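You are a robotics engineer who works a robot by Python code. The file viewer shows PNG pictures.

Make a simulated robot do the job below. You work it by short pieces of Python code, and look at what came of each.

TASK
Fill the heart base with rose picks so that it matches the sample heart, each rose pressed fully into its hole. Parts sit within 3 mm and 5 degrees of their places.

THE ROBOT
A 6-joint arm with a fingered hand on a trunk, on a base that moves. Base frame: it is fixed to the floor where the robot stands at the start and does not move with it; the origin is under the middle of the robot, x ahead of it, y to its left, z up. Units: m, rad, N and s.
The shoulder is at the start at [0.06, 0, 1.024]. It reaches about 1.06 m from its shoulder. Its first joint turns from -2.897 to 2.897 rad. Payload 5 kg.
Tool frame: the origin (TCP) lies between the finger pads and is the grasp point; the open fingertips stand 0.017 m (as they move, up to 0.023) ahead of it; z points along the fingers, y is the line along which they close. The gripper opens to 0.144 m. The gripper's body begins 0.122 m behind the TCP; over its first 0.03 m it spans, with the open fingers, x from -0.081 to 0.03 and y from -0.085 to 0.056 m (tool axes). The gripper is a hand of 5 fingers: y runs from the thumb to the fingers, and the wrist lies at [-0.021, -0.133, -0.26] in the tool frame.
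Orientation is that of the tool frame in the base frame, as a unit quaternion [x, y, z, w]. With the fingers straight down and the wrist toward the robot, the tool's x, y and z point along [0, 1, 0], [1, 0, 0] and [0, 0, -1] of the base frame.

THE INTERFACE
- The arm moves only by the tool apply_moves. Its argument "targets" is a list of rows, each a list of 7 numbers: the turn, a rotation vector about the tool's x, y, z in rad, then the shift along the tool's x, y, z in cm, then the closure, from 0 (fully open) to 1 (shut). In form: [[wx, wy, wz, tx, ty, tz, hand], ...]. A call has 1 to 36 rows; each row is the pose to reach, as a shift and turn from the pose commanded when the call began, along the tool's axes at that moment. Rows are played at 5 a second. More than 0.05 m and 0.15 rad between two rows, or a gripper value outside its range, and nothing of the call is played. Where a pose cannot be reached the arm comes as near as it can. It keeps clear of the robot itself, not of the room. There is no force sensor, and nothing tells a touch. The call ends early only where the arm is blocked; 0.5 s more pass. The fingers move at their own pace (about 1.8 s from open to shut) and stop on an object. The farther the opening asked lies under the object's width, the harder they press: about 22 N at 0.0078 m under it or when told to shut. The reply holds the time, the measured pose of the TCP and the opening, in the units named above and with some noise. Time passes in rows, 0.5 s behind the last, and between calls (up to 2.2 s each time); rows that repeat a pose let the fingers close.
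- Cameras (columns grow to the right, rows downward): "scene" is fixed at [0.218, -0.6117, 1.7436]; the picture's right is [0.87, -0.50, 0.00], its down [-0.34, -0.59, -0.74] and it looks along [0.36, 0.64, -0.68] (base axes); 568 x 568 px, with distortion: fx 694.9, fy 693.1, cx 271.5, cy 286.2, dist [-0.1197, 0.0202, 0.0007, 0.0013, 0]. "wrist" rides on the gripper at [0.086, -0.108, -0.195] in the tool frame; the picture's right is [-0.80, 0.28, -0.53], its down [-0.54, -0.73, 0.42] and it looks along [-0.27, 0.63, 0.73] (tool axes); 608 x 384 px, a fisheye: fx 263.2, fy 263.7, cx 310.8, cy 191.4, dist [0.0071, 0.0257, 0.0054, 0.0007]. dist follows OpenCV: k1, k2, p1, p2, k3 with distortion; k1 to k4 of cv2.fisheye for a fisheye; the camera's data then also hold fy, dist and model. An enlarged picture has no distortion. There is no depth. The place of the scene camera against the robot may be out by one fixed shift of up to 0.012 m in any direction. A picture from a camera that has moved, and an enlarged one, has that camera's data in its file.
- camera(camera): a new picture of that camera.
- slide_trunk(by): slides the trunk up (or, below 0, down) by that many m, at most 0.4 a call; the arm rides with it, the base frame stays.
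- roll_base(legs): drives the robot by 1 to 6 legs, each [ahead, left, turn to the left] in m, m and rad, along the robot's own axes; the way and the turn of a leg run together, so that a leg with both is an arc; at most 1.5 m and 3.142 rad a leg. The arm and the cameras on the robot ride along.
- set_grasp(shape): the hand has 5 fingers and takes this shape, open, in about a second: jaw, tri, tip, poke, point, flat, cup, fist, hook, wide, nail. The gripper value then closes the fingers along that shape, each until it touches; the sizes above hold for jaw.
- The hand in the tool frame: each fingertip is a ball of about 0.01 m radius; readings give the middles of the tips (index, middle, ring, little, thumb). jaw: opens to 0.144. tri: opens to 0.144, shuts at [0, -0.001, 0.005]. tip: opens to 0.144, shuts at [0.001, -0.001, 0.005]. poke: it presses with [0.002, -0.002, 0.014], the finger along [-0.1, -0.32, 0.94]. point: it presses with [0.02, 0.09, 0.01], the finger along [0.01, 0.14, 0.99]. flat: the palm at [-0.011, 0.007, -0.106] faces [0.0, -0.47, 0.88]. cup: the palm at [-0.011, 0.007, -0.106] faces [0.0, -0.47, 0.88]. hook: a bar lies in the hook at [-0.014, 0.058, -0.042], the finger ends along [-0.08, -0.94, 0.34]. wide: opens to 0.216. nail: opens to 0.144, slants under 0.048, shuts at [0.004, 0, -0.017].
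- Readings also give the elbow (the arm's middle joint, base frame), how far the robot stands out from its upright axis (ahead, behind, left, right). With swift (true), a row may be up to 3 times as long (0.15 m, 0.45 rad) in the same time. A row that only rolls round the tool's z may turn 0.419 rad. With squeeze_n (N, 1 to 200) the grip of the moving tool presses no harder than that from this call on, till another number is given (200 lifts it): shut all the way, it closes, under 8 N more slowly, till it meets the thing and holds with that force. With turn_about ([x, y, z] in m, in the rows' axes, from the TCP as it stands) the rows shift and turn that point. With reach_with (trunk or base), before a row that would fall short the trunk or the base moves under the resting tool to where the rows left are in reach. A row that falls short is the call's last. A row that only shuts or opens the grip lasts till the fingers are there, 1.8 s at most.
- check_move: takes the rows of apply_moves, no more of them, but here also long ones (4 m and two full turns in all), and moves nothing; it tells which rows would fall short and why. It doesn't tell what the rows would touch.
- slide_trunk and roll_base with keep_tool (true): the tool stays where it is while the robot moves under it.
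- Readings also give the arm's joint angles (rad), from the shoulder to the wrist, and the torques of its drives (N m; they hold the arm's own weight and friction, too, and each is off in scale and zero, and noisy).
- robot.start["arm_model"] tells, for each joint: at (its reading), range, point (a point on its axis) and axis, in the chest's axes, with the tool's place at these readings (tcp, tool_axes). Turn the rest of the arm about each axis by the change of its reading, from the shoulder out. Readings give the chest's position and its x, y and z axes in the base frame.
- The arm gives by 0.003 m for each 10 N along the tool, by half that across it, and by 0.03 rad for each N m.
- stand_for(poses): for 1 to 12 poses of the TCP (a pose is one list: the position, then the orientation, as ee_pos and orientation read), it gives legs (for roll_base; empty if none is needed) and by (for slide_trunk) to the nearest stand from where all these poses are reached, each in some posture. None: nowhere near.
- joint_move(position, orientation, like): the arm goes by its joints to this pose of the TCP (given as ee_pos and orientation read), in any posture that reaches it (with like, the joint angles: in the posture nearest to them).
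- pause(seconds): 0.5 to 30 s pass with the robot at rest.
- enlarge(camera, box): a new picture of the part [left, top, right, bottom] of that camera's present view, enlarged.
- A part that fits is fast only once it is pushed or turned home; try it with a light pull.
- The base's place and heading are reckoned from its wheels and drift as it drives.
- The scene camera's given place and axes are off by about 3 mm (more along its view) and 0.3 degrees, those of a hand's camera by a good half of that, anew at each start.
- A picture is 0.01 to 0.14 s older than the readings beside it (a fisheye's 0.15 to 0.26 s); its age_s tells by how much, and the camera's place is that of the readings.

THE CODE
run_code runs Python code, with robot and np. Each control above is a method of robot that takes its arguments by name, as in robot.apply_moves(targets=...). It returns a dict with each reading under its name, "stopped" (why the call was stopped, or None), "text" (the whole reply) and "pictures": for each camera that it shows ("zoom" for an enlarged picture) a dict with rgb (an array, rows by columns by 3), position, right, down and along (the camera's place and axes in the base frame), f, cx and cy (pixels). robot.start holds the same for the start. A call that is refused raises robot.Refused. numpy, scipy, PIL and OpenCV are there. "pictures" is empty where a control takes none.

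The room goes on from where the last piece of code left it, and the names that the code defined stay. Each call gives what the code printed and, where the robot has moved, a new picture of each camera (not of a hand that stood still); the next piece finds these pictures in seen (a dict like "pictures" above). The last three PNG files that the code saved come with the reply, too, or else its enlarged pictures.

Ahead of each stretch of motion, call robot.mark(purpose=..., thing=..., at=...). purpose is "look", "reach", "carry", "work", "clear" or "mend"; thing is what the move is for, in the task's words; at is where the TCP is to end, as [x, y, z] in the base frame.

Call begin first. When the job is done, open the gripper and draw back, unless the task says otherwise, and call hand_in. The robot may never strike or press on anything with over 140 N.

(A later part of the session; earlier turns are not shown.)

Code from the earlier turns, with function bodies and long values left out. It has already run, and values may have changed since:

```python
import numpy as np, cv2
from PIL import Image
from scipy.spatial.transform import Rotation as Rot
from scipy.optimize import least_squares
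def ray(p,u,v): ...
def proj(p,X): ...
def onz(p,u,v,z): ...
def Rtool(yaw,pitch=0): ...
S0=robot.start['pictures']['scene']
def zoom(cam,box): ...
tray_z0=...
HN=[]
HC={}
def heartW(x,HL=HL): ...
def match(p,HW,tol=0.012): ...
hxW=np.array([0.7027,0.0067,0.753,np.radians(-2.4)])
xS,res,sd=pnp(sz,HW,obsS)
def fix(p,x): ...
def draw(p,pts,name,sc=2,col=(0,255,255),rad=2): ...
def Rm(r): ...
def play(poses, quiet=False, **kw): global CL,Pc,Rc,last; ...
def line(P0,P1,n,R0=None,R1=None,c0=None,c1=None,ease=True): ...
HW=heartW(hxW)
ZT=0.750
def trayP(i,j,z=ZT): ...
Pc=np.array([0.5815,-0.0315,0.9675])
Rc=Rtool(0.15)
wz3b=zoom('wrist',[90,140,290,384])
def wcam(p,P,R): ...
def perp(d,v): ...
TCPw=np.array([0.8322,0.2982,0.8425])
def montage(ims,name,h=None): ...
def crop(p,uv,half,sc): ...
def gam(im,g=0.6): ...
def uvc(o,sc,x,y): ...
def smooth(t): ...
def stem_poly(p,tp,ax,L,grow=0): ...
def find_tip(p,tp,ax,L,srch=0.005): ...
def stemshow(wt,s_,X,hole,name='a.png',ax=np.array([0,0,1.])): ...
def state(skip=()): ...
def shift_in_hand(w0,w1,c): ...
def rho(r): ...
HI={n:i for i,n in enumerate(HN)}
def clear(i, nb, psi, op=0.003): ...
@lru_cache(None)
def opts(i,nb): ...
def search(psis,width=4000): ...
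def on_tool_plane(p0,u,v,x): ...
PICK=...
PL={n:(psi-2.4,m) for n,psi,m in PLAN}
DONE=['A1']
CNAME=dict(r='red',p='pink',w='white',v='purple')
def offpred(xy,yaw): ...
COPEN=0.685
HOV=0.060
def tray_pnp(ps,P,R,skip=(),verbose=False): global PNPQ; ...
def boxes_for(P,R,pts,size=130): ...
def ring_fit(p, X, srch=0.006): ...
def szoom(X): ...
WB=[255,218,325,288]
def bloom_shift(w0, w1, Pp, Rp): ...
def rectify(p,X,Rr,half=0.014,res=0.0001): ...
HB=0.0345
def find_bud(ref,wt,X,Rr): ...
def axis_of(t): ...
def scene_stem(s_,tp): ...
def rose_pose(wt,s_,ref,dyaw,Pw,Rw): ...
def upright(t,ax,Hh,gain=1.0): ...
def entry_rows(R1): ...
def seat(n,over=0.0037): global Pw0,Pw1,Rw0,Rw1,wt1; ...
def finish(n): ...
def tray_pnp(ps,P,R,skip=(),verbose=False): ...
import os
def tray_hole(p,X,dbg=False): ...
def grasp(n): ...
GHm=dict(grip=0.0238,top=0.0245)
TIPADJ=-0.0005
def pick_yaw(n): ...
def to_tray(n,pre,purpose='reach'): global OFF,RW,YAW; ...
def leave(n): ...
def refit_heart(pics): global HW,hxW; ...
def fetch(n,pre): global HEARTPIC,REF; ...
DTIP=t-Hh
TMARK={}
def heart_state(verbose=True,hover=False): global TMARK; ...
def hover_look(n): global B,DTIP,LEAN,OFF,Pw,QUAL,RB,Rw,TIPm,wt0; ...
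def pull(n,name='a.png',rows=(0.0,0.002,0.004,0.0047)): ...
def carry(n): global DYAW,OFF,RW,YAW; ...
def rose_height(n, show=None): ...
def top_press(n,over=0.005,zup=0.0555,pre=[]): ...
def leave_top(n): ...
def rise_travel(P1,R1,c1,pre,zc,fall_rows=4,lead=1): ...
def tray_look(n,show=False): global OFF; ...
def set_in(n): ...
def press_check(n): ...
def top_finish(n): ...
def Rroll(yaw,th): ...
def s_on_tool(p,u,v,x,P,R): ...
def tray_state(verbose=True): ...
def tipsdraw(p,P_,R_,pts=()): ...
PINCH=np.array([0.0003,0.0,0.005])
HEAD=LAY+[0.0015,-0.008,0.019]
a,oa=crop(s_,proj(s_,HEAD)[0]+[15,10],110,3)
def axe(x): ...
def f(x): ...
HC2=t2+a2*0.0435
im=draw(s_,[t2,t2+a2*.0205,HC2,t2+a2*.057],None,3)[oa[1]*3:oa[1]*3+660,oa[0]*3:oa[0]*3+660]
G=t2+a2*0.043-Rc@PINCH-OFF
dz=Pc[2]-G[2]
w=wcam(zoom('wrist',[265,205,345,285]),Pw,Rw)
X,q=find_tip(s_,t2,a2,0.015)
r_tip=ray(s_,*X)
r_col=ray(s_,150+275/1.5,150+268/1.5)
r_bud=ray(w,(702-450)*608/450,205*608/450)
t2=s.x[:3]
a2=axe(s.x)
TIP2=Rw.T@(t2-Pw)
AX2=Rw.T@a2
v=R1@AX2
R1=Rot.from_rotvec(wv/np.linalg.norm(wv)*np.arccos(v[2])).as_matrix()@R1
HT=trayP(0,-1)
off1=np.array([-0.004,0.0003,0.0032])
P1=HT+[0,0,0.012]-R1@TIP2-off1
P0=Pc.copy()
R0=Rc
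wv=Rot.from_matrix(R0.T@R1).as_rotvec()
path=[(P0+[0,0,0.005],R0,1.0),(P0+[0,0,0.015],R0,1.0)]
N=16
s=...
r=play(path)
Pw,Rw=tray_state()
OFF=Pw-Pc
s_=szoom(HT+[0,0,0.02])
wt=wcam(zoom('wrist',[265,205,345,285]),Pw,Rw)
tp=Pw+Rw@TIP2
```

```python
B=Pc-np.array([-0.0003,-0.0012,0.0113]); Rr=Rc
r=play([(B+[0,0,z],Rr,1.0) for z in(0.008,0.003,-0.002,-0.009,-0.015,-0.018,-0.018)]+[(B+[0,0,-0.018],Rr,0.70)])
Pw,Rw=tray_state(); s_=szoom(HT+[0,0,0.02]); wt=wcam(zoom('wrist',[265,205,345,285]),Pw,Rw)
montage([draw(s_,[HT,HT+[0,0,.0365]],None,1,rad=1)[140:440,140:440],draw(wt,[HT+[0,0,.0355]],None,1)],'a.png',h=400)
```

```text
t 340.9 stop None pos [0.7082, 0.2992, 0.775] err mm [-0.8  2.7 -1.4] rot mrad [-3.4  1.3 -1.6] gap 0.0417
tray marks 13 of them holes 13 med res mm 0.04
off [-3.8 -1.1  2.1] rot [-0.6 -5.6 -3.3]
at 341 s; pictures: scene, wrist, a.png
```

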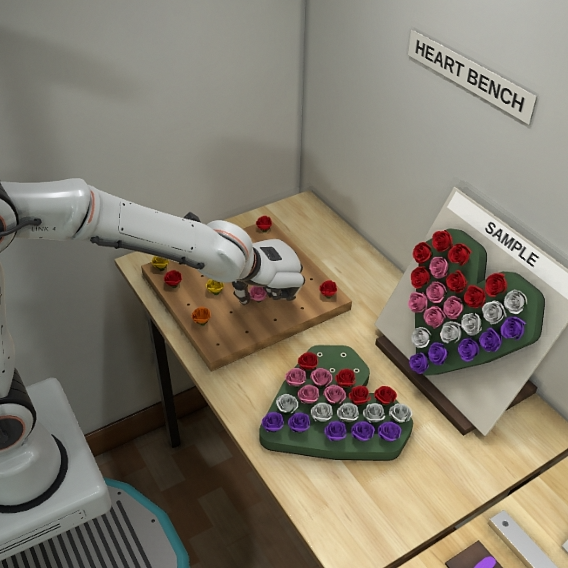

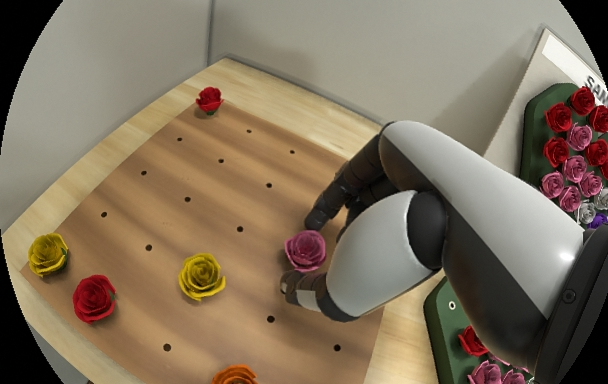

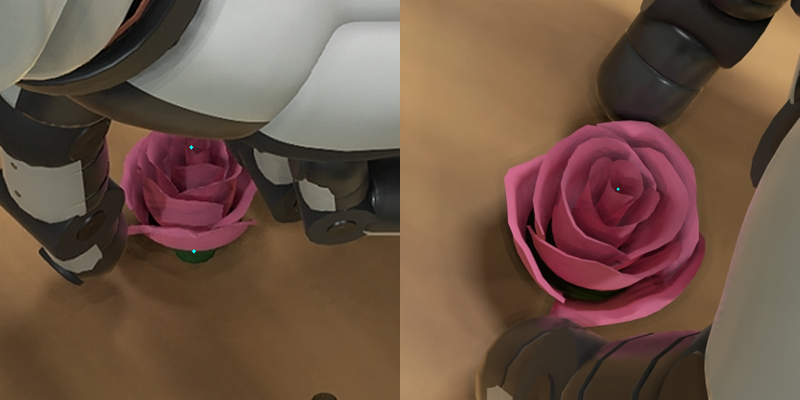

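```python
n='E2'; PICK[n]=(0,-1); YAW=PL[n][0]; R1=Rtool(YAW); off1=offpred(HT[:2],YAW); Ph=HT+[0,0,HOV]-R1@np.array([0.0005,0.0008,0])-off1
robot.mark(purpose='reach',thing='pink rose pick in the tray',at=(Ph-[0,0,0.03]).tolist())
P0=Pc+[0,0,0.010]; path=[(P0,Rc,0.62)]+line(P0,Ph+[0,0,0.015],5,R1=R1,c0=0.62,c1=0.1)
r=play(path); OFF=off1
r=robot.set_grasp(shape='tri'); CL=0.0; last=r
r=play([(Ph+[0,0,0.015*(1-smooth(k/6))],R1,min(COPEN,0.115*k)) for k in range(1,7)]+[(Ph,R1,COPEN)]); print(r['fingertips'])
tray_look(n); REF=(wcam(zoom('wrist',WB),Pw,Rw),HT)
refit_heart([szoom(np.array([0.74,0.055,ZT]))]); u,v=proj(fix(S0,xS),np.array([0.68,0,ZT+0.01]))[0]; HEARTPIC=fix(zoom('scene',[u-85,v-85,u+85,v+85]),xS)
e=Rw.T@(HT-Pw); assert np.hypot(e[0],e[1])<0.005
grasp(n); carry(n); im=hover_look(n)
montage([im,draw(HEARTPIC,[HW[HI[k]]+[0,0,.0365] for k in DONE],None,1,rad=1)],'a.png',h=400)
```

```text
t 342.9 stop None pos [0.7088, 0.2992, 0.8217] err mm [ 0.6  1.6 -0.3] rot mrad [-5.6  2.9 -0.4] gap 0.1319
t 345.8 stop None pos [0.7083, 0.3, 0.8065] err mm [ 0.1  2.4 -0.5] rot mrad [-5.7  0.1 -0.4] gap 0.0492
[[0.0118, 0.032, 0.0068], [-0.0125, 0.0322, 0.0044], [-0.0348, -0.0103, -0.0804], [-0.0513, -0.0108, -0.0885], [0.0006, -0.0359, 0.0039]]
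tray marks 20 of them holes 16 med res mm 0.16
off [-3.3 -1.3  3.2] vs pred [ 0.1 -0.9  0.2] rot [-5.4 -2.8 -1.2] rose in tool [ 1.7  0.5 60.2]
heart from 2 holes: shift mm [-3.11  0.1 ] turn deg 0.94 rms 0.0
t 348.1 stop None pos [0.7078, 0.3013, 0.7772] err mm [-0.3  3.2 -0.2] rot mrad [-5.7  0.1 -0.4] gap 0.034
grip [-3.2  0.2] 28.7 [6.3 4.9 4.6]
t 352.3 stop None pos [0.7375, 0.068, 0.8109] err mm [1.2 2.7 1.6] rot mrad [-2.8  2.9 -0.4] gap 0.031
grip [-0.9  0.6] 27.7 [5.9 5.9 4.5]
holes 2 + 0 off [-3.7 -0.9  4. ] rot [-2.7  6.1 -0.4]
 ring in wrist [-0.08 -0.25] 115; ring in scene [ 0.01 -0.2 ] 72;
q scene/wrist stem, bud 0.94 0.91 0.91 chi 0.8 lean deg [-0.4 -0.1] tip in tool [ 0.1  0.8 50.1] head [-0.1  0.3  5.8]
tip-hole [ 0.1 -0.2 13.2]
at 352 s; pictures: scene, wrist, a.png
```

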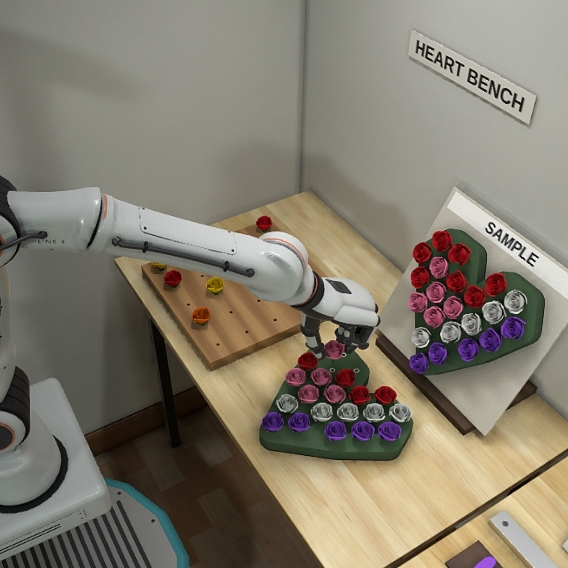

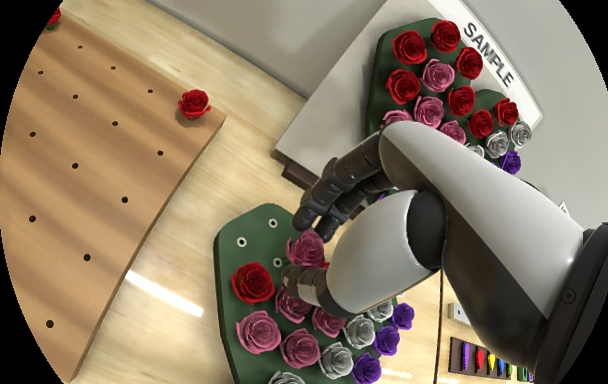

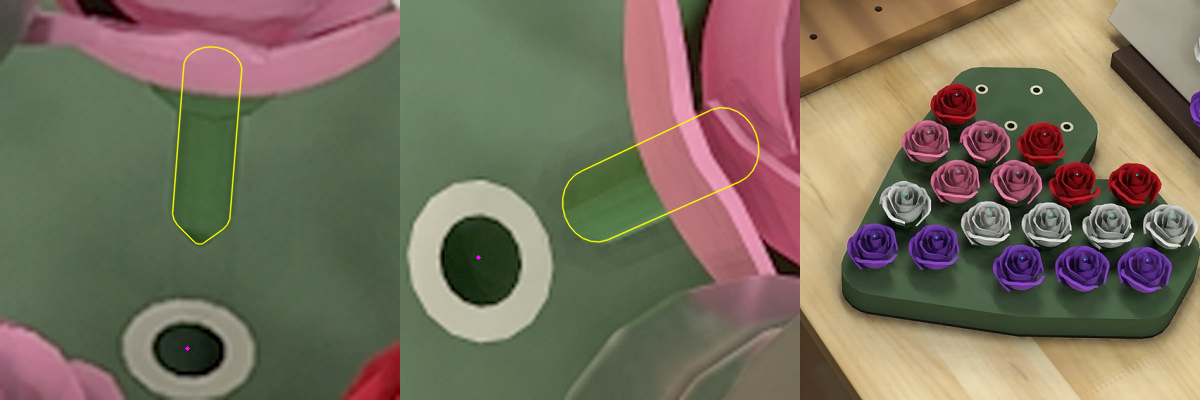

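```python
PICK.update(F2=(2,2),F1=(-2,1))
top_finish('E2'); fetch('E1',leave_top('E2'))
```

```text
t 355.2 stop None pos [0.7352, 0.068, 0.7992] err mm [-0.7  2.5  0.7] rot mrad [-2.7  5.7 -0.4] gap 0.0377
depth 4.3 thumb height 41.5 grip [0.9 0.2] 31.6 [6.1 5.1 4.7]
holes 2 + 10 off [-4.5 -0.8  4.6] rot [-3.1  6.4 -0.2]
bud match 0.92 stands proud by mm 1.3 side miss 0.2
t 357.5 stop None pos [0.7354, 0.068, 0.7975] err mm [0.5 2.5 5.8] rot mrad [-7.1 -4.1 -0.4] gap 0.0123
holes 2 + 10 off [-3.6 -0.3 10.3] rot [-4.7 -0.6 -0.8]
TCP-hole [-1.7  0.6 52. ] give 6.3 [0.0124, 0.0146, 0.0054] [-0.0126, 0.012, 0.0031] [-0.0001, -0.0173, 0.0041] [-0.48, -14.48, 0.36, -9.89, 0.13, -0.8, 0.1]
sank by mm 1.25 px [1.3 2.8] q 0.84
t 360.3 stop None pos [0.8371, 0.239, 0.8064] err mm [-1.6  2.9 -1.3] rot mrad [-4.2  4.3 -0.4] gap 0.0461
tray marks 15 of them holes 13 med res mm 0.1
off [-5.  -1.8  3.4] vs pred [-2.3 -0.3  1.1] rot [-3.1 -0.7 -0.7] rose in tool [ 1.   3.  61.1]
no holes seen
t 362.5 stop None pos [0.8398, 0.2376, 0.7755] err mm [-0.3  1.4 -0.8] rot mrad [-4.2  1.5 -0.4] gap 0.0339
grip [-3.2  0.1] 29.8 [5.4 5.8 4.8]
Traceback (most recent call last):
  File "code91", line 3, in <module>
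    top_finish('E2'); fetch('E1',leave_top('E2'))
                      ~~~~~^^^^^^^^^^^^^^^^^^^^^^
  File "code60", line 23, in fetch
    grasp(n); carry(n); im=hover_look(n)
    ~~~~~^^^
  File "code50", line 26, in grasp
    r=_g(n); TIP[2]+=TIPADJ; return r
  File "code41", line 11, in grasp
    assert r['stopped'] is None and 25<ro<29.5
           ^^^^^^^^^^^^^^^^^^^^^^^^^^^^^^^^^^^
AssertionError
at 362 s; pictures: scene, wrist, b.png
```

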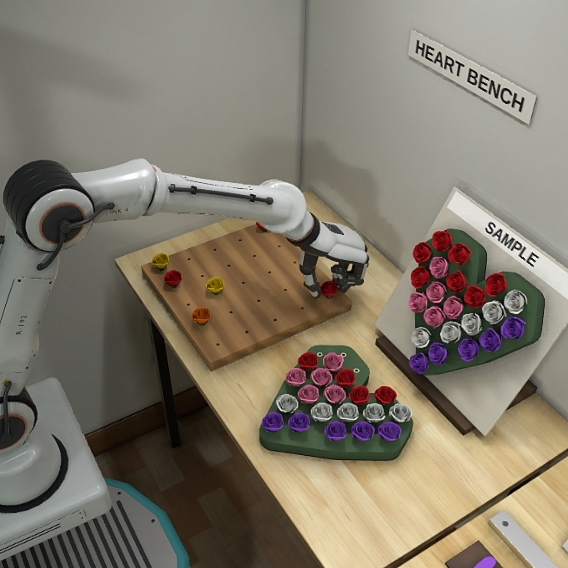

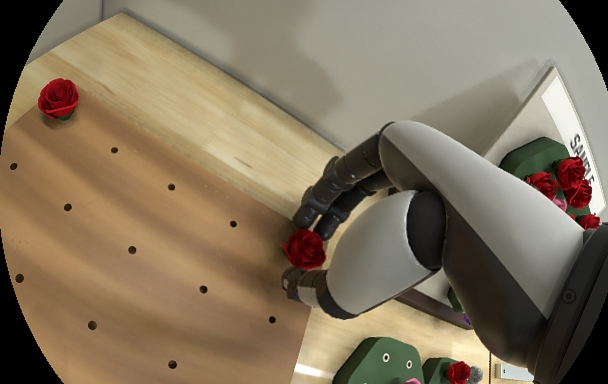

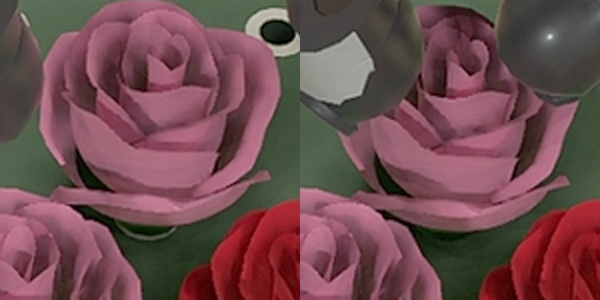

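```python
print(last['fingertips']); Pw,Rw=tray_state(); T=trayP(2,-2); print('rose base in tool',(Rw.T@(T-Pw)*1000).round(1))
wt=wcam(zoom('wrist',[265,205,345,285]),Pw,Rw); s_=szoom(T+[0,0,0.02])
montage([gam(draw(wt,[T+[0,0,.0355]],None,1),.8),gam(draw(s_,[T,T+[0,0,.0365]],None,1,rad=1)[160:410,160:410],.8)],'a.png',h=450)
```

```text
[[0.0126, 0.0254, 0.0054], [-0.0119, 0.0286, 0.0058], [-0.0356, -0.0099, -0.0785], [-0.0504, -0.0109, -0.0878], [0.0003, -0.0295, 0.0048]]
tray marks 12 of them holes 12 med res mm 0.05
off [-3.4 -1.8  1.7] rot [-2.8 -0.1 -0.6]
rose base in tool [ 0.6  0.1 28.1]
at 362 s; pictures: a.png
```

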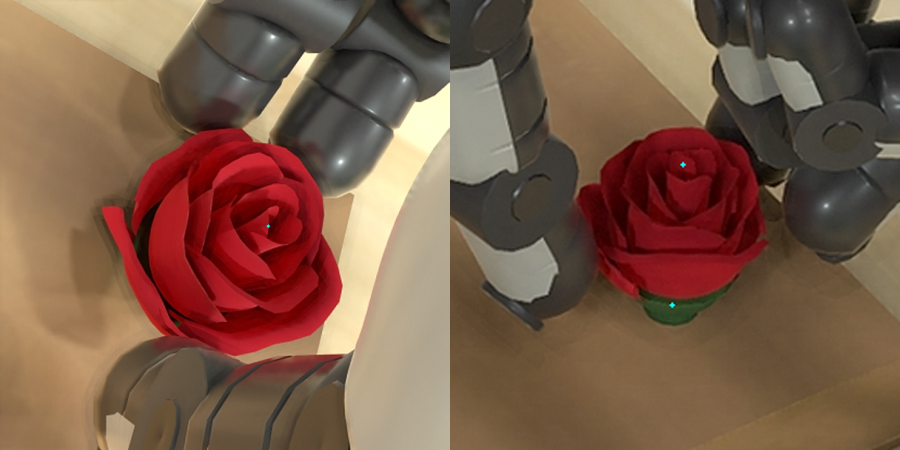

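```python
n='E1'; r=play([(Pc,Rc,1.0)],squeeze_n=12); c,ro,zs=rho(r); print(c,ro,zs); assert 25<ro<28.9
TIP=np.array([0.0006,0.0008,0.0481])
def refit_heart2():
    global hxW,HW
    p=szoom(np.array([0.75,0.07,ZT])); ds=[]
    for k in HN:
        if k in DONE: continue
        h=ring_fit(p,HW[HI[k]],0.003)
        if h and h[1]>55: ds.append((onz(p,*h[0],ZT)-HW[HI[k]])[:2]); print(' ring',k,(ds[-1]*1000).round(2),round(float(h[1])),end=';')
    print()
    if ds and np.linalg.norm(np.median(ds,0))>0.0004: hxW[:2]+=np.median(ds,0); HW=heartW(hxW); print('heart moved')
refit_heart2()
carry(n); im=hover_look(n); montage([im],'a.png',h=350)
```

```text
t 363.2 stop None pos [0.8397, 0.2377, 0.7753] err mm [-0.4  1.5 -1. ] rot mrad [-4.2  4.3 -0.4] gap 0.0338
[-4.8  0.3] 28.8 [5.8 5.2 4. ]
 ring E1 [ 0.04 -0.05] 125; ring F1 [ 0.1  -0.09] 119; ring F2 [ 0.07 -0.13] 129;
t 366.4 stop None pos [0.7374, 0.1139, 0.8085] err mm [-0.3  3.5  0.8] rot mrad [-0.7  4.4 -0.8] gap 0.0316
grip [-2.4  0.5] 27.3 [5.8 5.4 3.9]
holes 0 + 0 off [-4.5 -1.1  4.2] rot [-6.7  5.   1. ]
 ring in wrist [-0.99 -1.21] 130; ring in scene [-0.08  0.08] 72;
q scene/wrist stem, bud 0.92 0.88 0.63 chi 1.4 lean deg [-0.2 -1.7] tip in tool [ 0.3  0.3 47.7] head [-1.2  0.5  5.1]
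tip-hole [-0.8 -0.4 14.2]
at 366 s; pictures: scene, wrist, a.png
```

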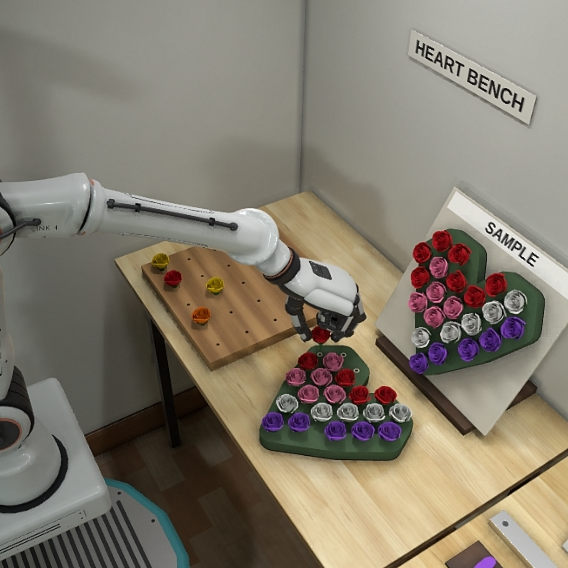

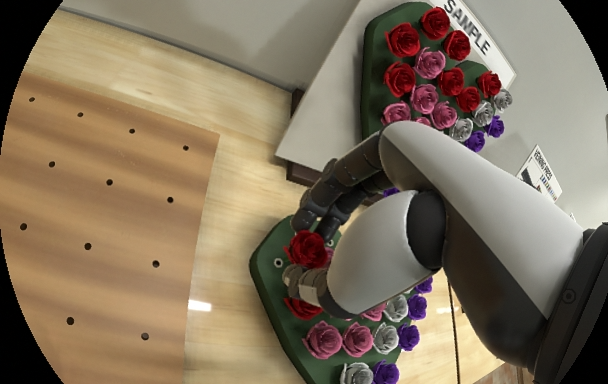

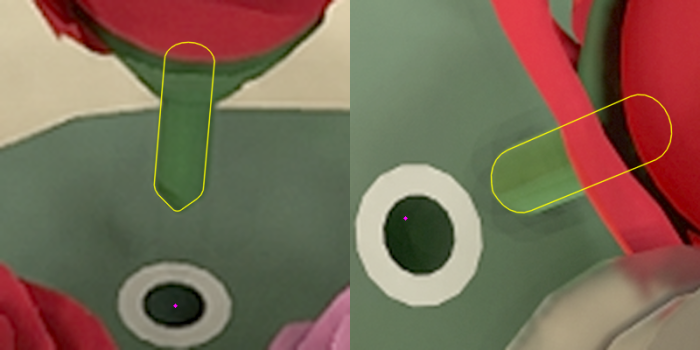

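```python
_match=match
def match(p,HW_,tol=0.012):
    o=_match(p,HW_,tol); got={i for i,_,_ in o}
    for i in range(22):
        if HN[i] in DONE or i in got: continue
        try: h=ring_fit(p,HW_[i],0.003)
        except Exception: h=None
        if h and h[1]>95: o.append((i,*h[0]))
    return o
montage([hover_look('E1')],'a.png',h=300); print(len(TMARK))
```

```text
holes 0 + 0 off [-4.5 -1.1  4.2] rot [-6.7  5.   1. ]
 ring in wrist [-0.99 -1.21] 117; ring in scene [-0.08  0.08] 72;
q scene/wrist stem, bud 0.92 0.88 0.64 chi 1.4 lean deg [-0.2 -1.7] tip in tool [ 0.3  0.3 47.7] head [-1.3  0.5  5.1]
tip-hole [-0.8 -0.4 14.2]
10
at 366 s; pictures: a.png
```

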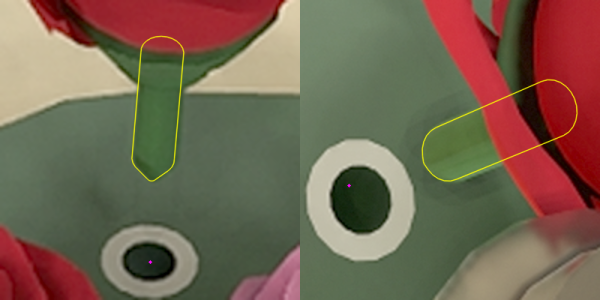

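```python
_bf=boxes_for
def boxes_for(P,R,pts,size=130):
    b=_bf(P,R,pts,size)
    if size==120 and len(pts) and len(pts)<=4 and pts[0][1]<0.15: b=b+[WB]
    return b
montage([hover_look('E1')],'a.png',h=300)
```

```text
holes 1 + 0 off [-3.5  0.1  4.2] rot [-6.2  4.6  1. ]
 ring in wrist [-0.01 -0.01] 129; ring in scene [-0.08  0.08] 72;
q scene/wrist stem, bud 0.93 0.88 0.63 chi 1.6 lean deg [ 0.1 -1.7] tip in tool [-0.1  0.4 48.4] head [-1.6  0.8  5.9]
tip-hole [ 0.1  0.3 13.4]
at 366 s; pictures: a.png
```

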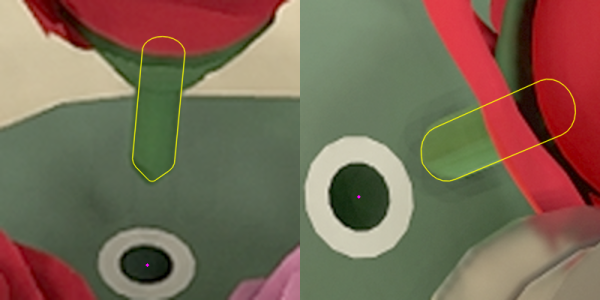

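```python
SKIPH=None
def match(p,HW_,tol=0.012):
    o=[x for x in _match(p,HW_,tol) if HN[x[0]]!=SKIPH]; got={i for i,_,_ in o}
    for i in range(22):
        if HN[i] in DONE or i in got or HN[i]==SKIPH: continue
        try: h=ring_fit(p,HW_[i],0.003)
        except Exception: h=None
        if h and h[1]>100: o.append((i,*h[0]))
    return o
def grasp(n):
    global TIP
    ij=PICK[n]; T=trayP(*ij); h=GHm[PL[n][1]]+0.0055
    G=T+[0,0,h]-Rc@np.array([0.0005,0.0008,0])-OFF; dz=Pc[2]-G[2]
    robot.mark(purpose='reach',thing=f'{CNAME[HC[n]]} rose pick in the tray',at=G.tolist())
    path=[(np.r_[Pc[:2]*.4+G[:2]*.6,G[2]+dz*.82],Rc,COPEN),(G+[0,0,dz*.48],Rc,COPEN),(G+[0,0,dz*.16],Rc,COPEN),(G,Rc,COPEN),(G,Rc,1.0)]
    r=play(path,squeeze_n=12); c,ro,zs=rho(r); print('grip',c,ro,zs)
    TIP=np.array([0.0006,0.0008,h+0.0198+TIPADJ]); assert r['stopped'] is None and 25<ro<29.5
def fetch(n,pre):
    global HEARTPIC,REF,SKIPH
    SKIPH=None; to_tray(n,pre); tray_look(n,show=False)
    e=Rw.T@(trayP(*PICK[n])-Pw); REF=(wcam(zoom('wrist',WB),Pw,Rw),trayP(*PICK[n]))
    assert PNPQ[0]>=3 and PNPQ[1]<0.6 and np.hypot(e[0],e[1])<0.006, 'tray view unsure'
    u,v=proj(fix(S0,xS),np.array([0.68,0,ZT+0.01]))[0]; HEARTPIC=fix(zoom('scene',[u-85,v-85,u+85,v+85]),xS)
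    refit_heart2(); grasp(n); carry(n); im=hover_look(n); SKIPH=n
    montage([im,draw(HEARTPIC,[HW[HI[k]]+[0,0,.0365] for k in DONE],None,1,rad=1)],'a.png',h=400)
SKIPH='E1'; finish('E1'); fetch('F2',leave('E1')); os.remove('b.png')
```

```text
t 368.7 stop None pos [0.7381, 0.1151, 0.7735] err mm [0.5 5.1 3.2] rot mrad [-2.3  3.2  0.8] gap 0.0318
holes 0 + 9 off [-3.3  1.2  6.7] rot [-5.2  2.7  2.2]
tip if unslipped [  0.3   1.2 -21.4] slip along/across mm, q [-0.17 -0.63  0.93] arm give mm 2.6
t 370.0 stop None pos [0.738, 0.1138, 0.7769] err mm [ 0.4  3.8 -1.3] rot mrad [-0.7  4.4  0.8] gap 0.0325
holes 0 + 9 off [-4.9  0.2  2.7] rot [-5.7  4.5  1.4]
hand rose 3.8 mm (read 3.4 ); fingers slid [ 4.45 -1.26  0.98] => rose rose -0.6 grip [-3.9  0.9] 28.8 [6.4 5.7 4.4]
t 374.8 stop None pos [0.8335, 0.4973, 0.8079] err mm [ 0.3  3.3 -0.5] rot mrad [-3.7  1.5  1.7] gap 0.0455
tray marks 11 of them holes 10 med res mm 0.07
off [-1.3 -0.9  1.9] vs pred [-0.  -0.9  0.3] rot [0.3 1.  1.6] rose in tool [ 1.1  1.5 60.3]
 ring F1 [-0.62  0.15] 118; ring F2 [-0.51  0.1 ] 127;
heart moved
t 377.8 stop None pos [0.8326, 0.4975, 0.7783] err mm [-0.6  3.  -0.4] rot mrad [-3.7  1.5  1.7] gap 0.0317
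grip [-0.3  1.8] 27.0 [6.6 5.  4.5]
t 383.4 stop None pos [0.7747, 0.0449, 0.8091] err mm [ 0.6  2.6 -0.3] rot mrad [-8.5  0.1  5.3] gap 0.0328
grip [-1.1  1.8] 26.7 [4.5 5.  3.6]
holes 2 + 0 off [-4.  -1.8  3.9] rot [-3.4  5.   2.3]
 ring in wrist [-0.03 -0.13] 119; ring in scene [0.01 0.05] 85;
q scene/wrist stem, bud 0.93 0.94 0.86 chi 1.4 lean deg [ 3.2 -0.3] tip in tool [ 0.1 -0.6 49.7] head [-0.3  1.7  5.4]
tip-hole [-1.5 -0.8 13.7]
at 383 s; pictures: scene, wrist, a.png
```

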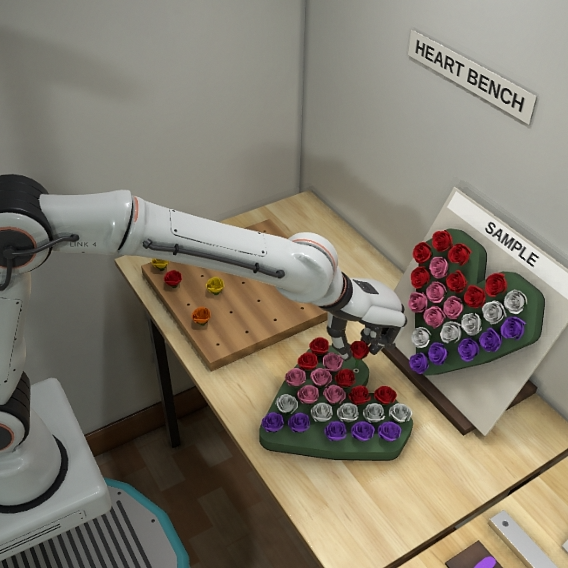

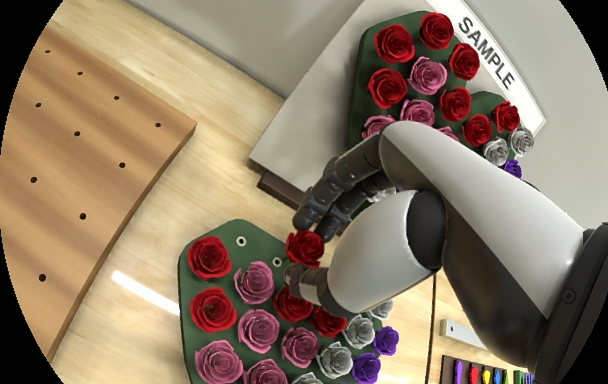

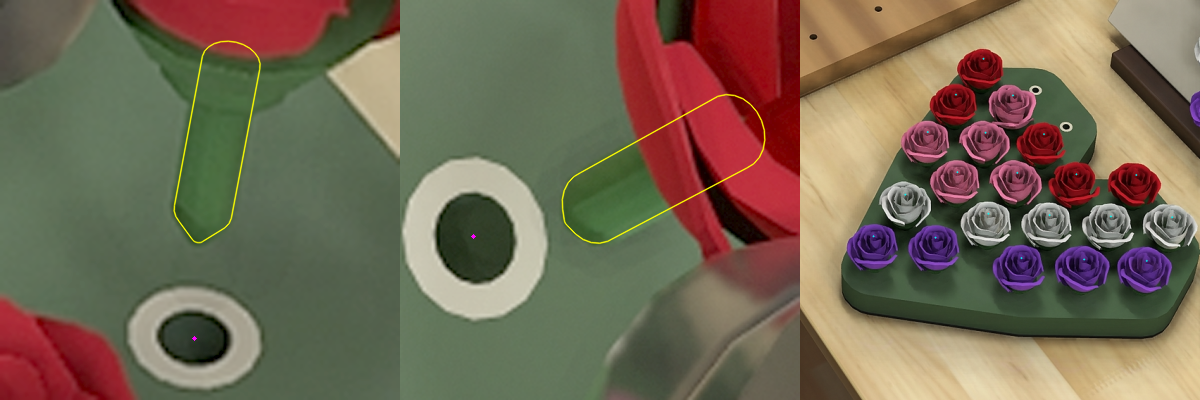

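```python
B=Pc-DTIP; RB=Rc; top_finish('F2'); fetch('F1',leave_top('F2'))
```

```text
t 386.3 stop None pos [0.774, 0.0474, 0.7974] err mm [-0.1  4.4 -1.2] rot mrad [-8.5  0.1  5.3] gap 0.039
depth 4.7 thumb height 41.5 grip [-1.8  0.1] 31.1 [6.1 6.1 4.1]
holes 1 + 8 off [-4.8 -0.2  3.9] rot [-4.6  4.8  2.5]
bud match 0.66 stands proud by mm 2.0 side miss 0.0
t 388.8 stop None pos [0.7736, 0.0451, 0.798] err mm [0.5 2.1 6.2] rot mrad [-11.4  -2.7   5.3] gap 0.0104
holes 1 + 8 off [-4.3 -1.   9.4] rot [-6.5 -1.5  1.7]
TCP-hole [-2.1  0.8 51.2] give 5.5 [0.0123, 0.0156, 0.0061] [-0.0117, 0.0118, 0.003] [-0.0005, -0.0173, 0.0041] [-0.52, -18.33, 0.25, -9.68, 0.08, -1.2, 0.09]
sank by mm 1.38 px [0.7 3.1] q 0.75
t 393.5 stop None pos [0.5759, 0.427, 0.8059] err mm [-0.2  3.  -0.7] rot mrad [-5.6  2.9 -0.4] gap 0.0426
tray marks 11 of them holes 9 med res mm 0.08
off [-3.1  0.3  2.7] vs pred [ 0.6 -0.5 -0.7] rot [-3.4 -2.6 -0.8] rose in tool [ 1.2  0.  59.3]
 ring F1 [-0.11  0.06] 116;
t 395.9 stop None pos [0.5756, 0.4265, 0.7778] err mm [-0.2  2.2  0.3] rot mrad [-5.6  2.9 -0.4] gap 0.0334
grip [-0.8  1.6] 27.5 [5.9 5.  4.2]
t 401.2 stop None pos [0.7746, 0.0903, 0.8102] err mm [-0.5  3.1  0.7] rot mrad [-5.6  2.9 -0.4] gap 0.0318
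grip [-2.1  1.4] 27.3 [5.1 4.7 4.2]
holes 0 + 0 off [-3.9 -1.5  4.2] rot [-3.3  5.   1. ]
 ring in wrist [-0.33 -0.07] 99; ring in scene [-0.12  0.06] 65;
q scene/wrist stem, bud 0.92 0.85 0.89 chi 1.2 lean deg [ 2.3 -0.7] tip in tool [ 1.5  0.  49.6] head [0.8 1.6 5.3]
tip-hole [-1.   0.7 14.1]
at 401 s; pictures: scene, wrist, b.png, a.png
```

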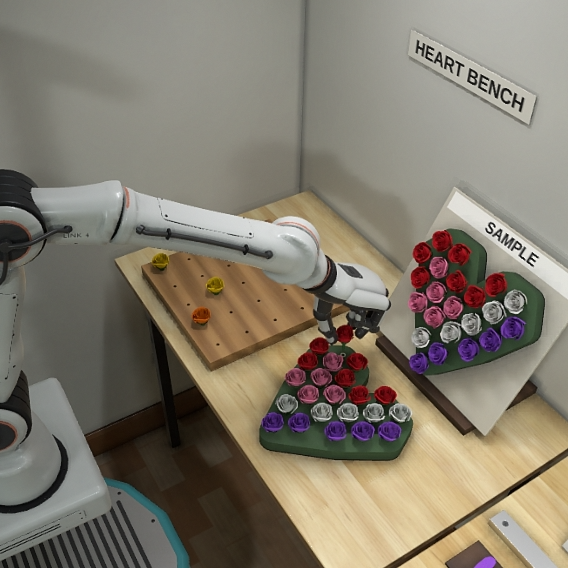

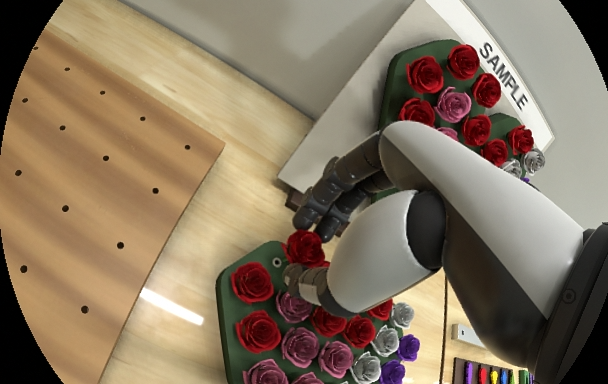

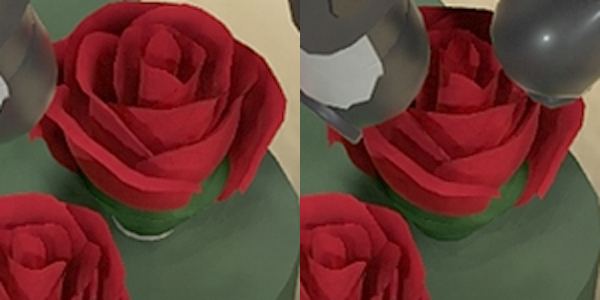

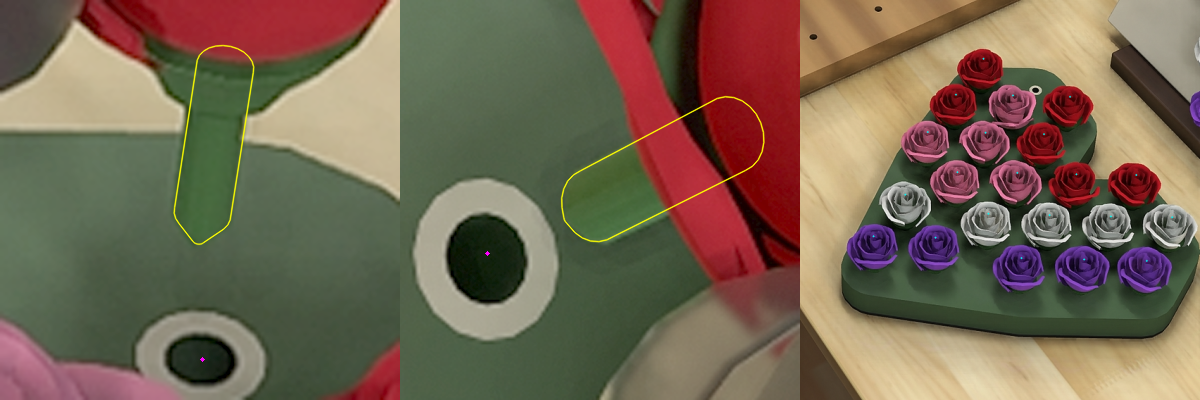

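```python
B=Pc-DTIP+[-0.0002,0,0]; RB=Rc; top_finish('F1'); pre=leave_top('F1')
P1=np.array([0.53,0.01,0.96]); robot.mark(purpose='clear',thing='finished heart',at=P1.tolist())
P0=pre[-1][0]; path=list(pre); N=12
for k in range(1,N+1):
    s=smooth(k/N); p=P0+(P1-P0)*s; p[2]=P0[2]+(P1[2]-P0[2])*np.sin(k/N*np.pi/2); path.append((p,Rc,max(0,0.85*(1-k/11))))
r=play(path+[path[-1]])
u,v=proj(fix(S0,xS),np.array([0.68,0,ZT+0.015]))[0]; HEARTPIC=fix(zoom('scene',[u-88,v-88,u+88,v+88]),xS)
Image.fromarray(cv2.resize(HEARTPIC['rgb'],None,fx=1.5,fy=1.5,interpolation=cv2.INTER_CUBIC)).save('a.png')
```

```text
t 403.9 stop None pos [0.7752, 0.0902, 0.7975] err mm [ 0.1  2.4 -0.8] rot mrad [-5.6  2.9 -0.4] gap 0.0369
depth 4.2 thumb height 41.3 grip [-2.1  0.7] 31.5 [5.8 6.1 5.4]
holes 0 + 11 off [-5.  -0.6  2.9] rot [-3.7  4.6  1.1]
bud match 0.86 stands proud by mm 1.6 side miss 0.4
t 406.0 stop None pos [0.7755, 0.09, 0.7979] err mm [1.4 2.2 6.4] rot mrad [-10.   -6.9  -0.4] gap 0.01
holes 0 + 11 off [-3.5 -0.5  9.8] rot [-7.2 -4.   1.9]
TCP-hole [-1.4  1.  51.3] give 5.6 [0.013, 0.016, 0.0061] [-0.0119, 0.0123, 0.004] [-0.0001, -0.0169, 0.0048] [-0.26, -15.5, 0.14, -9.03, 0.0, -0.59, 0.13]
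sank by mm 0.33 px [1.  0.8] q 0.87
t 409.6 stop None pos [0.5475, 0.0194, 0.9565] err mm [17.5  9.4 -3.5] rot mrad [-5.6  2.9 -0.4] gap 0.135
at 410 s; pictures: scene, wrist, b.png, a.png
```

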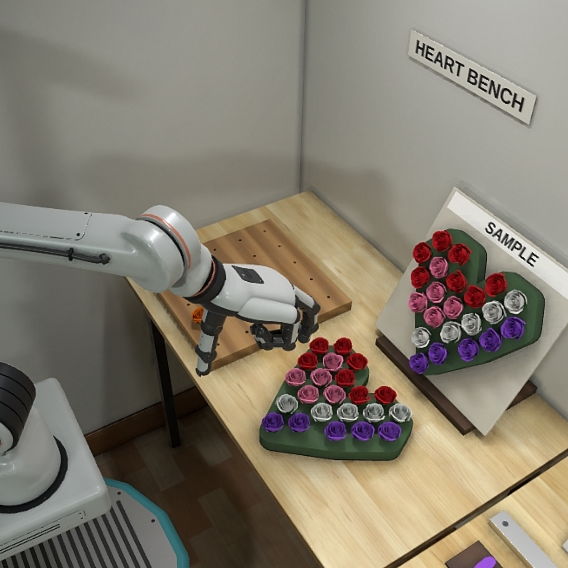

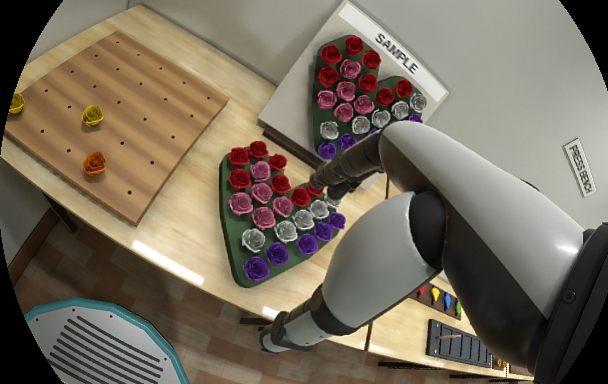

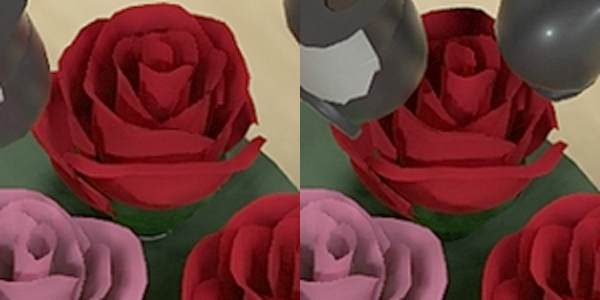

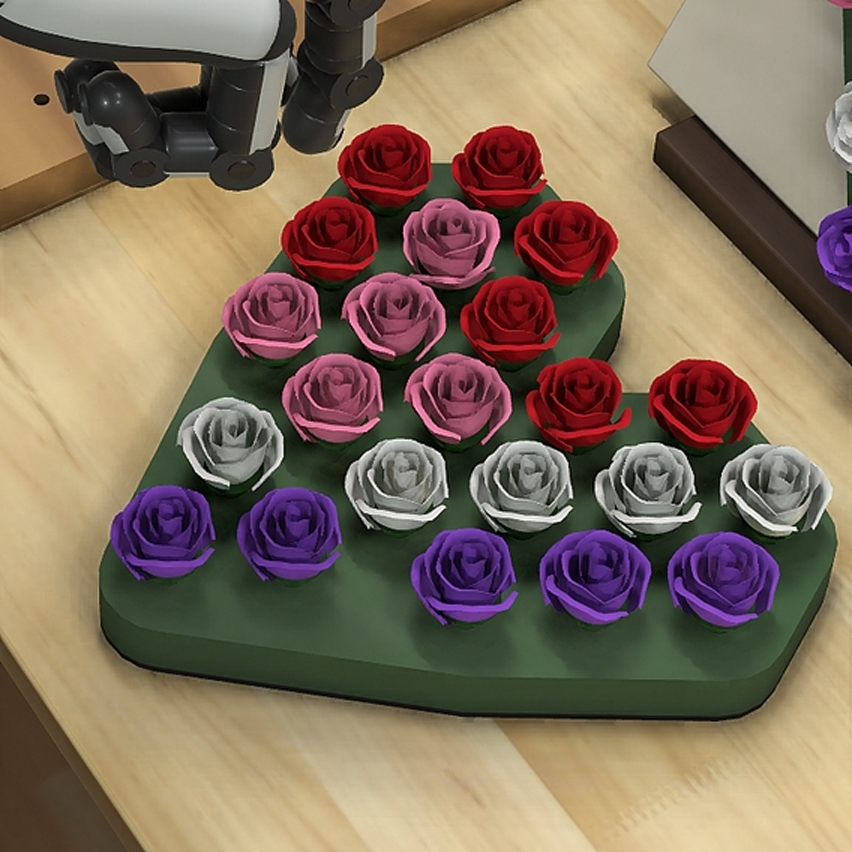

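```python
print(last['text'][:300])
SZ=[szoom(np.array([x,y,ZT+0.02])) for x,y in[(0.745,0.075),(0.65,0.05),(0.60,0.0),(0.735,-0.06),(0.68,-0.05),(0.70,0.0)]]
WZ=[wcam(zoom('wrist',b),np.array(last['ee_pos'])+[-0.004,-0.003,0.004],Rm(last)) for b in([220,135,300,215],[225,195,305,285],[275,175,355,265])]
# hand camera pose from the tray holes
Pc_,OFF_=Pc,OFF; Pc=np.array(last['ee_pos']); OFF=np.array([-0.004,-0.003,0.004]); Pw,Rw=tray_state(); Pc,OFF=Pc_,OFF_
WZ=[wcam(p,Pw,Rw) for p in WZ]
sref=(fix(tray_z0[5],xS),trayP(-1,-1)); wref=(wcam(wz3b,TCPw,Rtool(-2.4)),None)
def best_bud(ref,ps,X):
    ps=sorted(ps,key=lambda p:np.abs(proj(p,X)[0]-p['rgb'].shape[0]/2).max()); p=ps[0]; b=None
    A=rectify(ref[0],ref[1]+[0,0,HB],np.eye(3),0.006)
    for yw in range(0,360,10):
        R2=Rot.from_euler('z',yw,degrees=True).as_matrix(); cc=cv2.matchTemplate(rectify(p,X,R2,0.010),A,cv2.TM_CCOEFF_NORMED)
        if b is None or cc.max()>b[0]:
            iy,ix=np.unravel_index(cc.argmax(),cc.shape); b=(float(cc.max()),X+R2[:,0]*(ix-40)*1e-4+R2[:,1]*(iy-40)*1e-4,yw)
    return p,b
ims=[]
for k in HN:
    Hh=HW[HI[k]]; p=sorted(SZ,key=lambda p:np.abs(proj(p,Hh+[0,0,.015])[0]-284).max())[0]
    im,o=crop(p,proj(p,Hh+[0,0,0.016])[0],70,1.5); im=gam(im,0.7).copy()
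    for X in(Hh+[0,0,.0365],):
        u,v=(proj(p,X)[0]-o+.5)*1.5-.5; cv2.circle(im,(int(round(u)),int(round(v))),2,(0,255,255),-1)
    cv2.putText(im,k+HC[k],(3,16),0,0.55,(255,255,0),2); ims.append(im)
ims+=[np.zeros_like(ims[0])]*2
Image.fromarray(np.vstack([np.hstack(ims[i*6:i*6+6]) for i in range(4)])).save('a.png')
wz=wcam(zoom('wrist',[205,130,360,295]),Pw,Rw); montage([gam(draw(wz,[HW[i]+[0,0,.036] for i in range(22)],None,1,rad=1),.75),zoom('scene',[395,220,555,385])['rgb']],'b.png',h=608)
```

```text
time_s: 409.6
ee_pos: [0.5475, 0.0194, 0.9565]
orientation: [0.717, 0.697, -0.003, 0.001]
finger_gap: 0.135
shape: tri
fingertips: [[0.0118, 0.0793, 0.0059], [-0.012, 0.0807, 0.0052], [-0.0351, -0.0092, -0.0776], [-0.0518, -0.0105, -0.0878], [-0.0006, -0.0825, 0.0028]]
joint angles: [0.583, -0.419, 
tray marks 22 of them holes 22 med res mm 0.11
off [-4.9 -3.2  2.8] rot [-3.2 -4.  -1.2]
at 419 s; pictures: a.png, b.png
```

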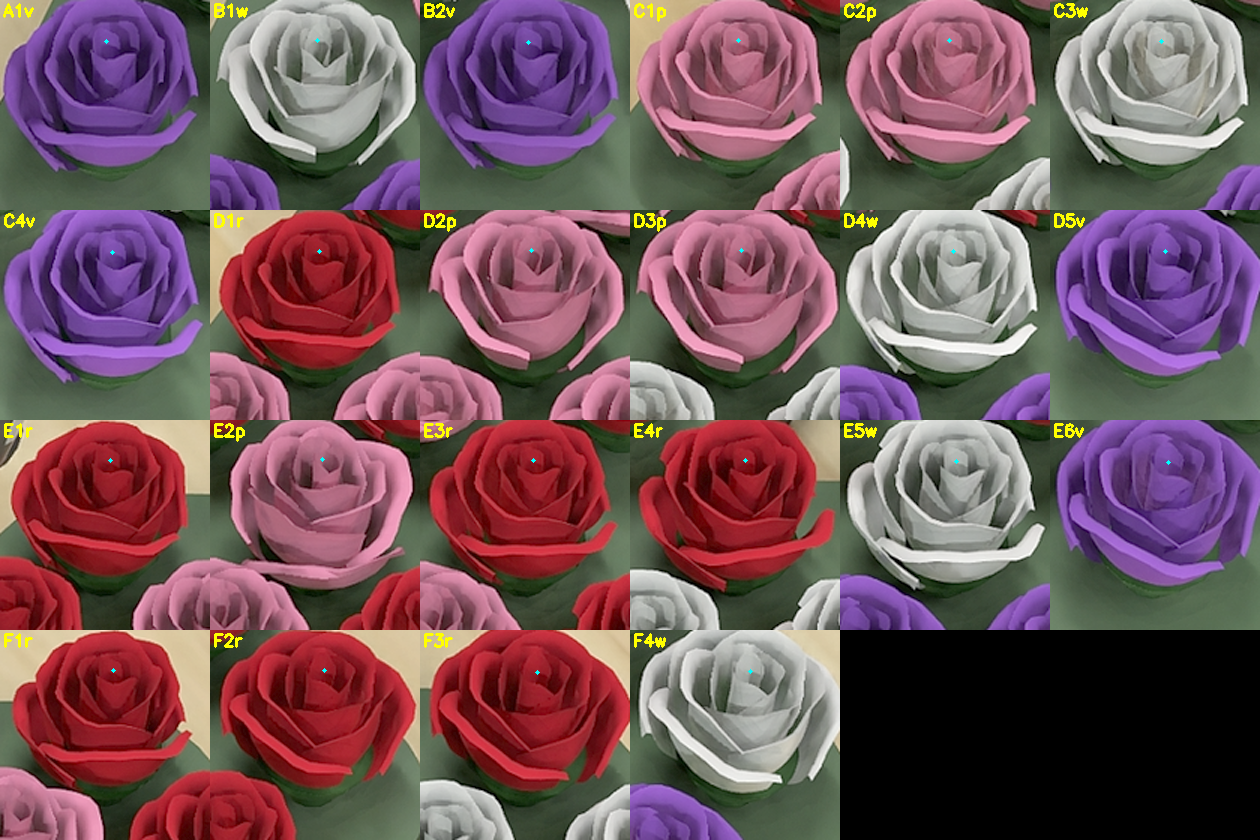

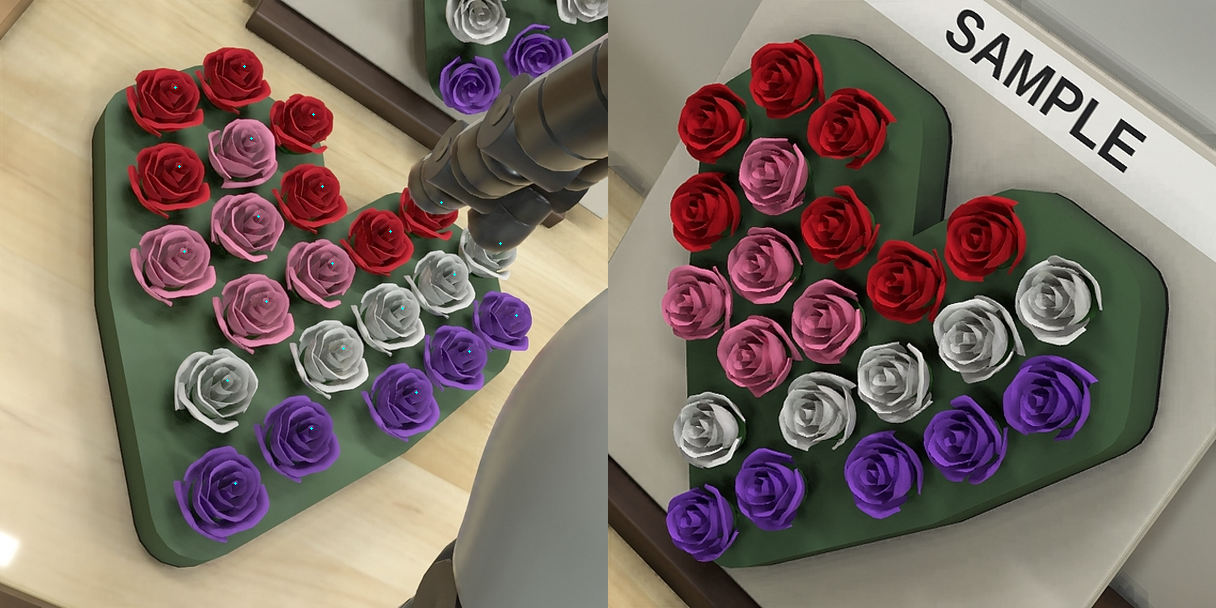

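Request:
hand_in()

```text
Handed in.
```

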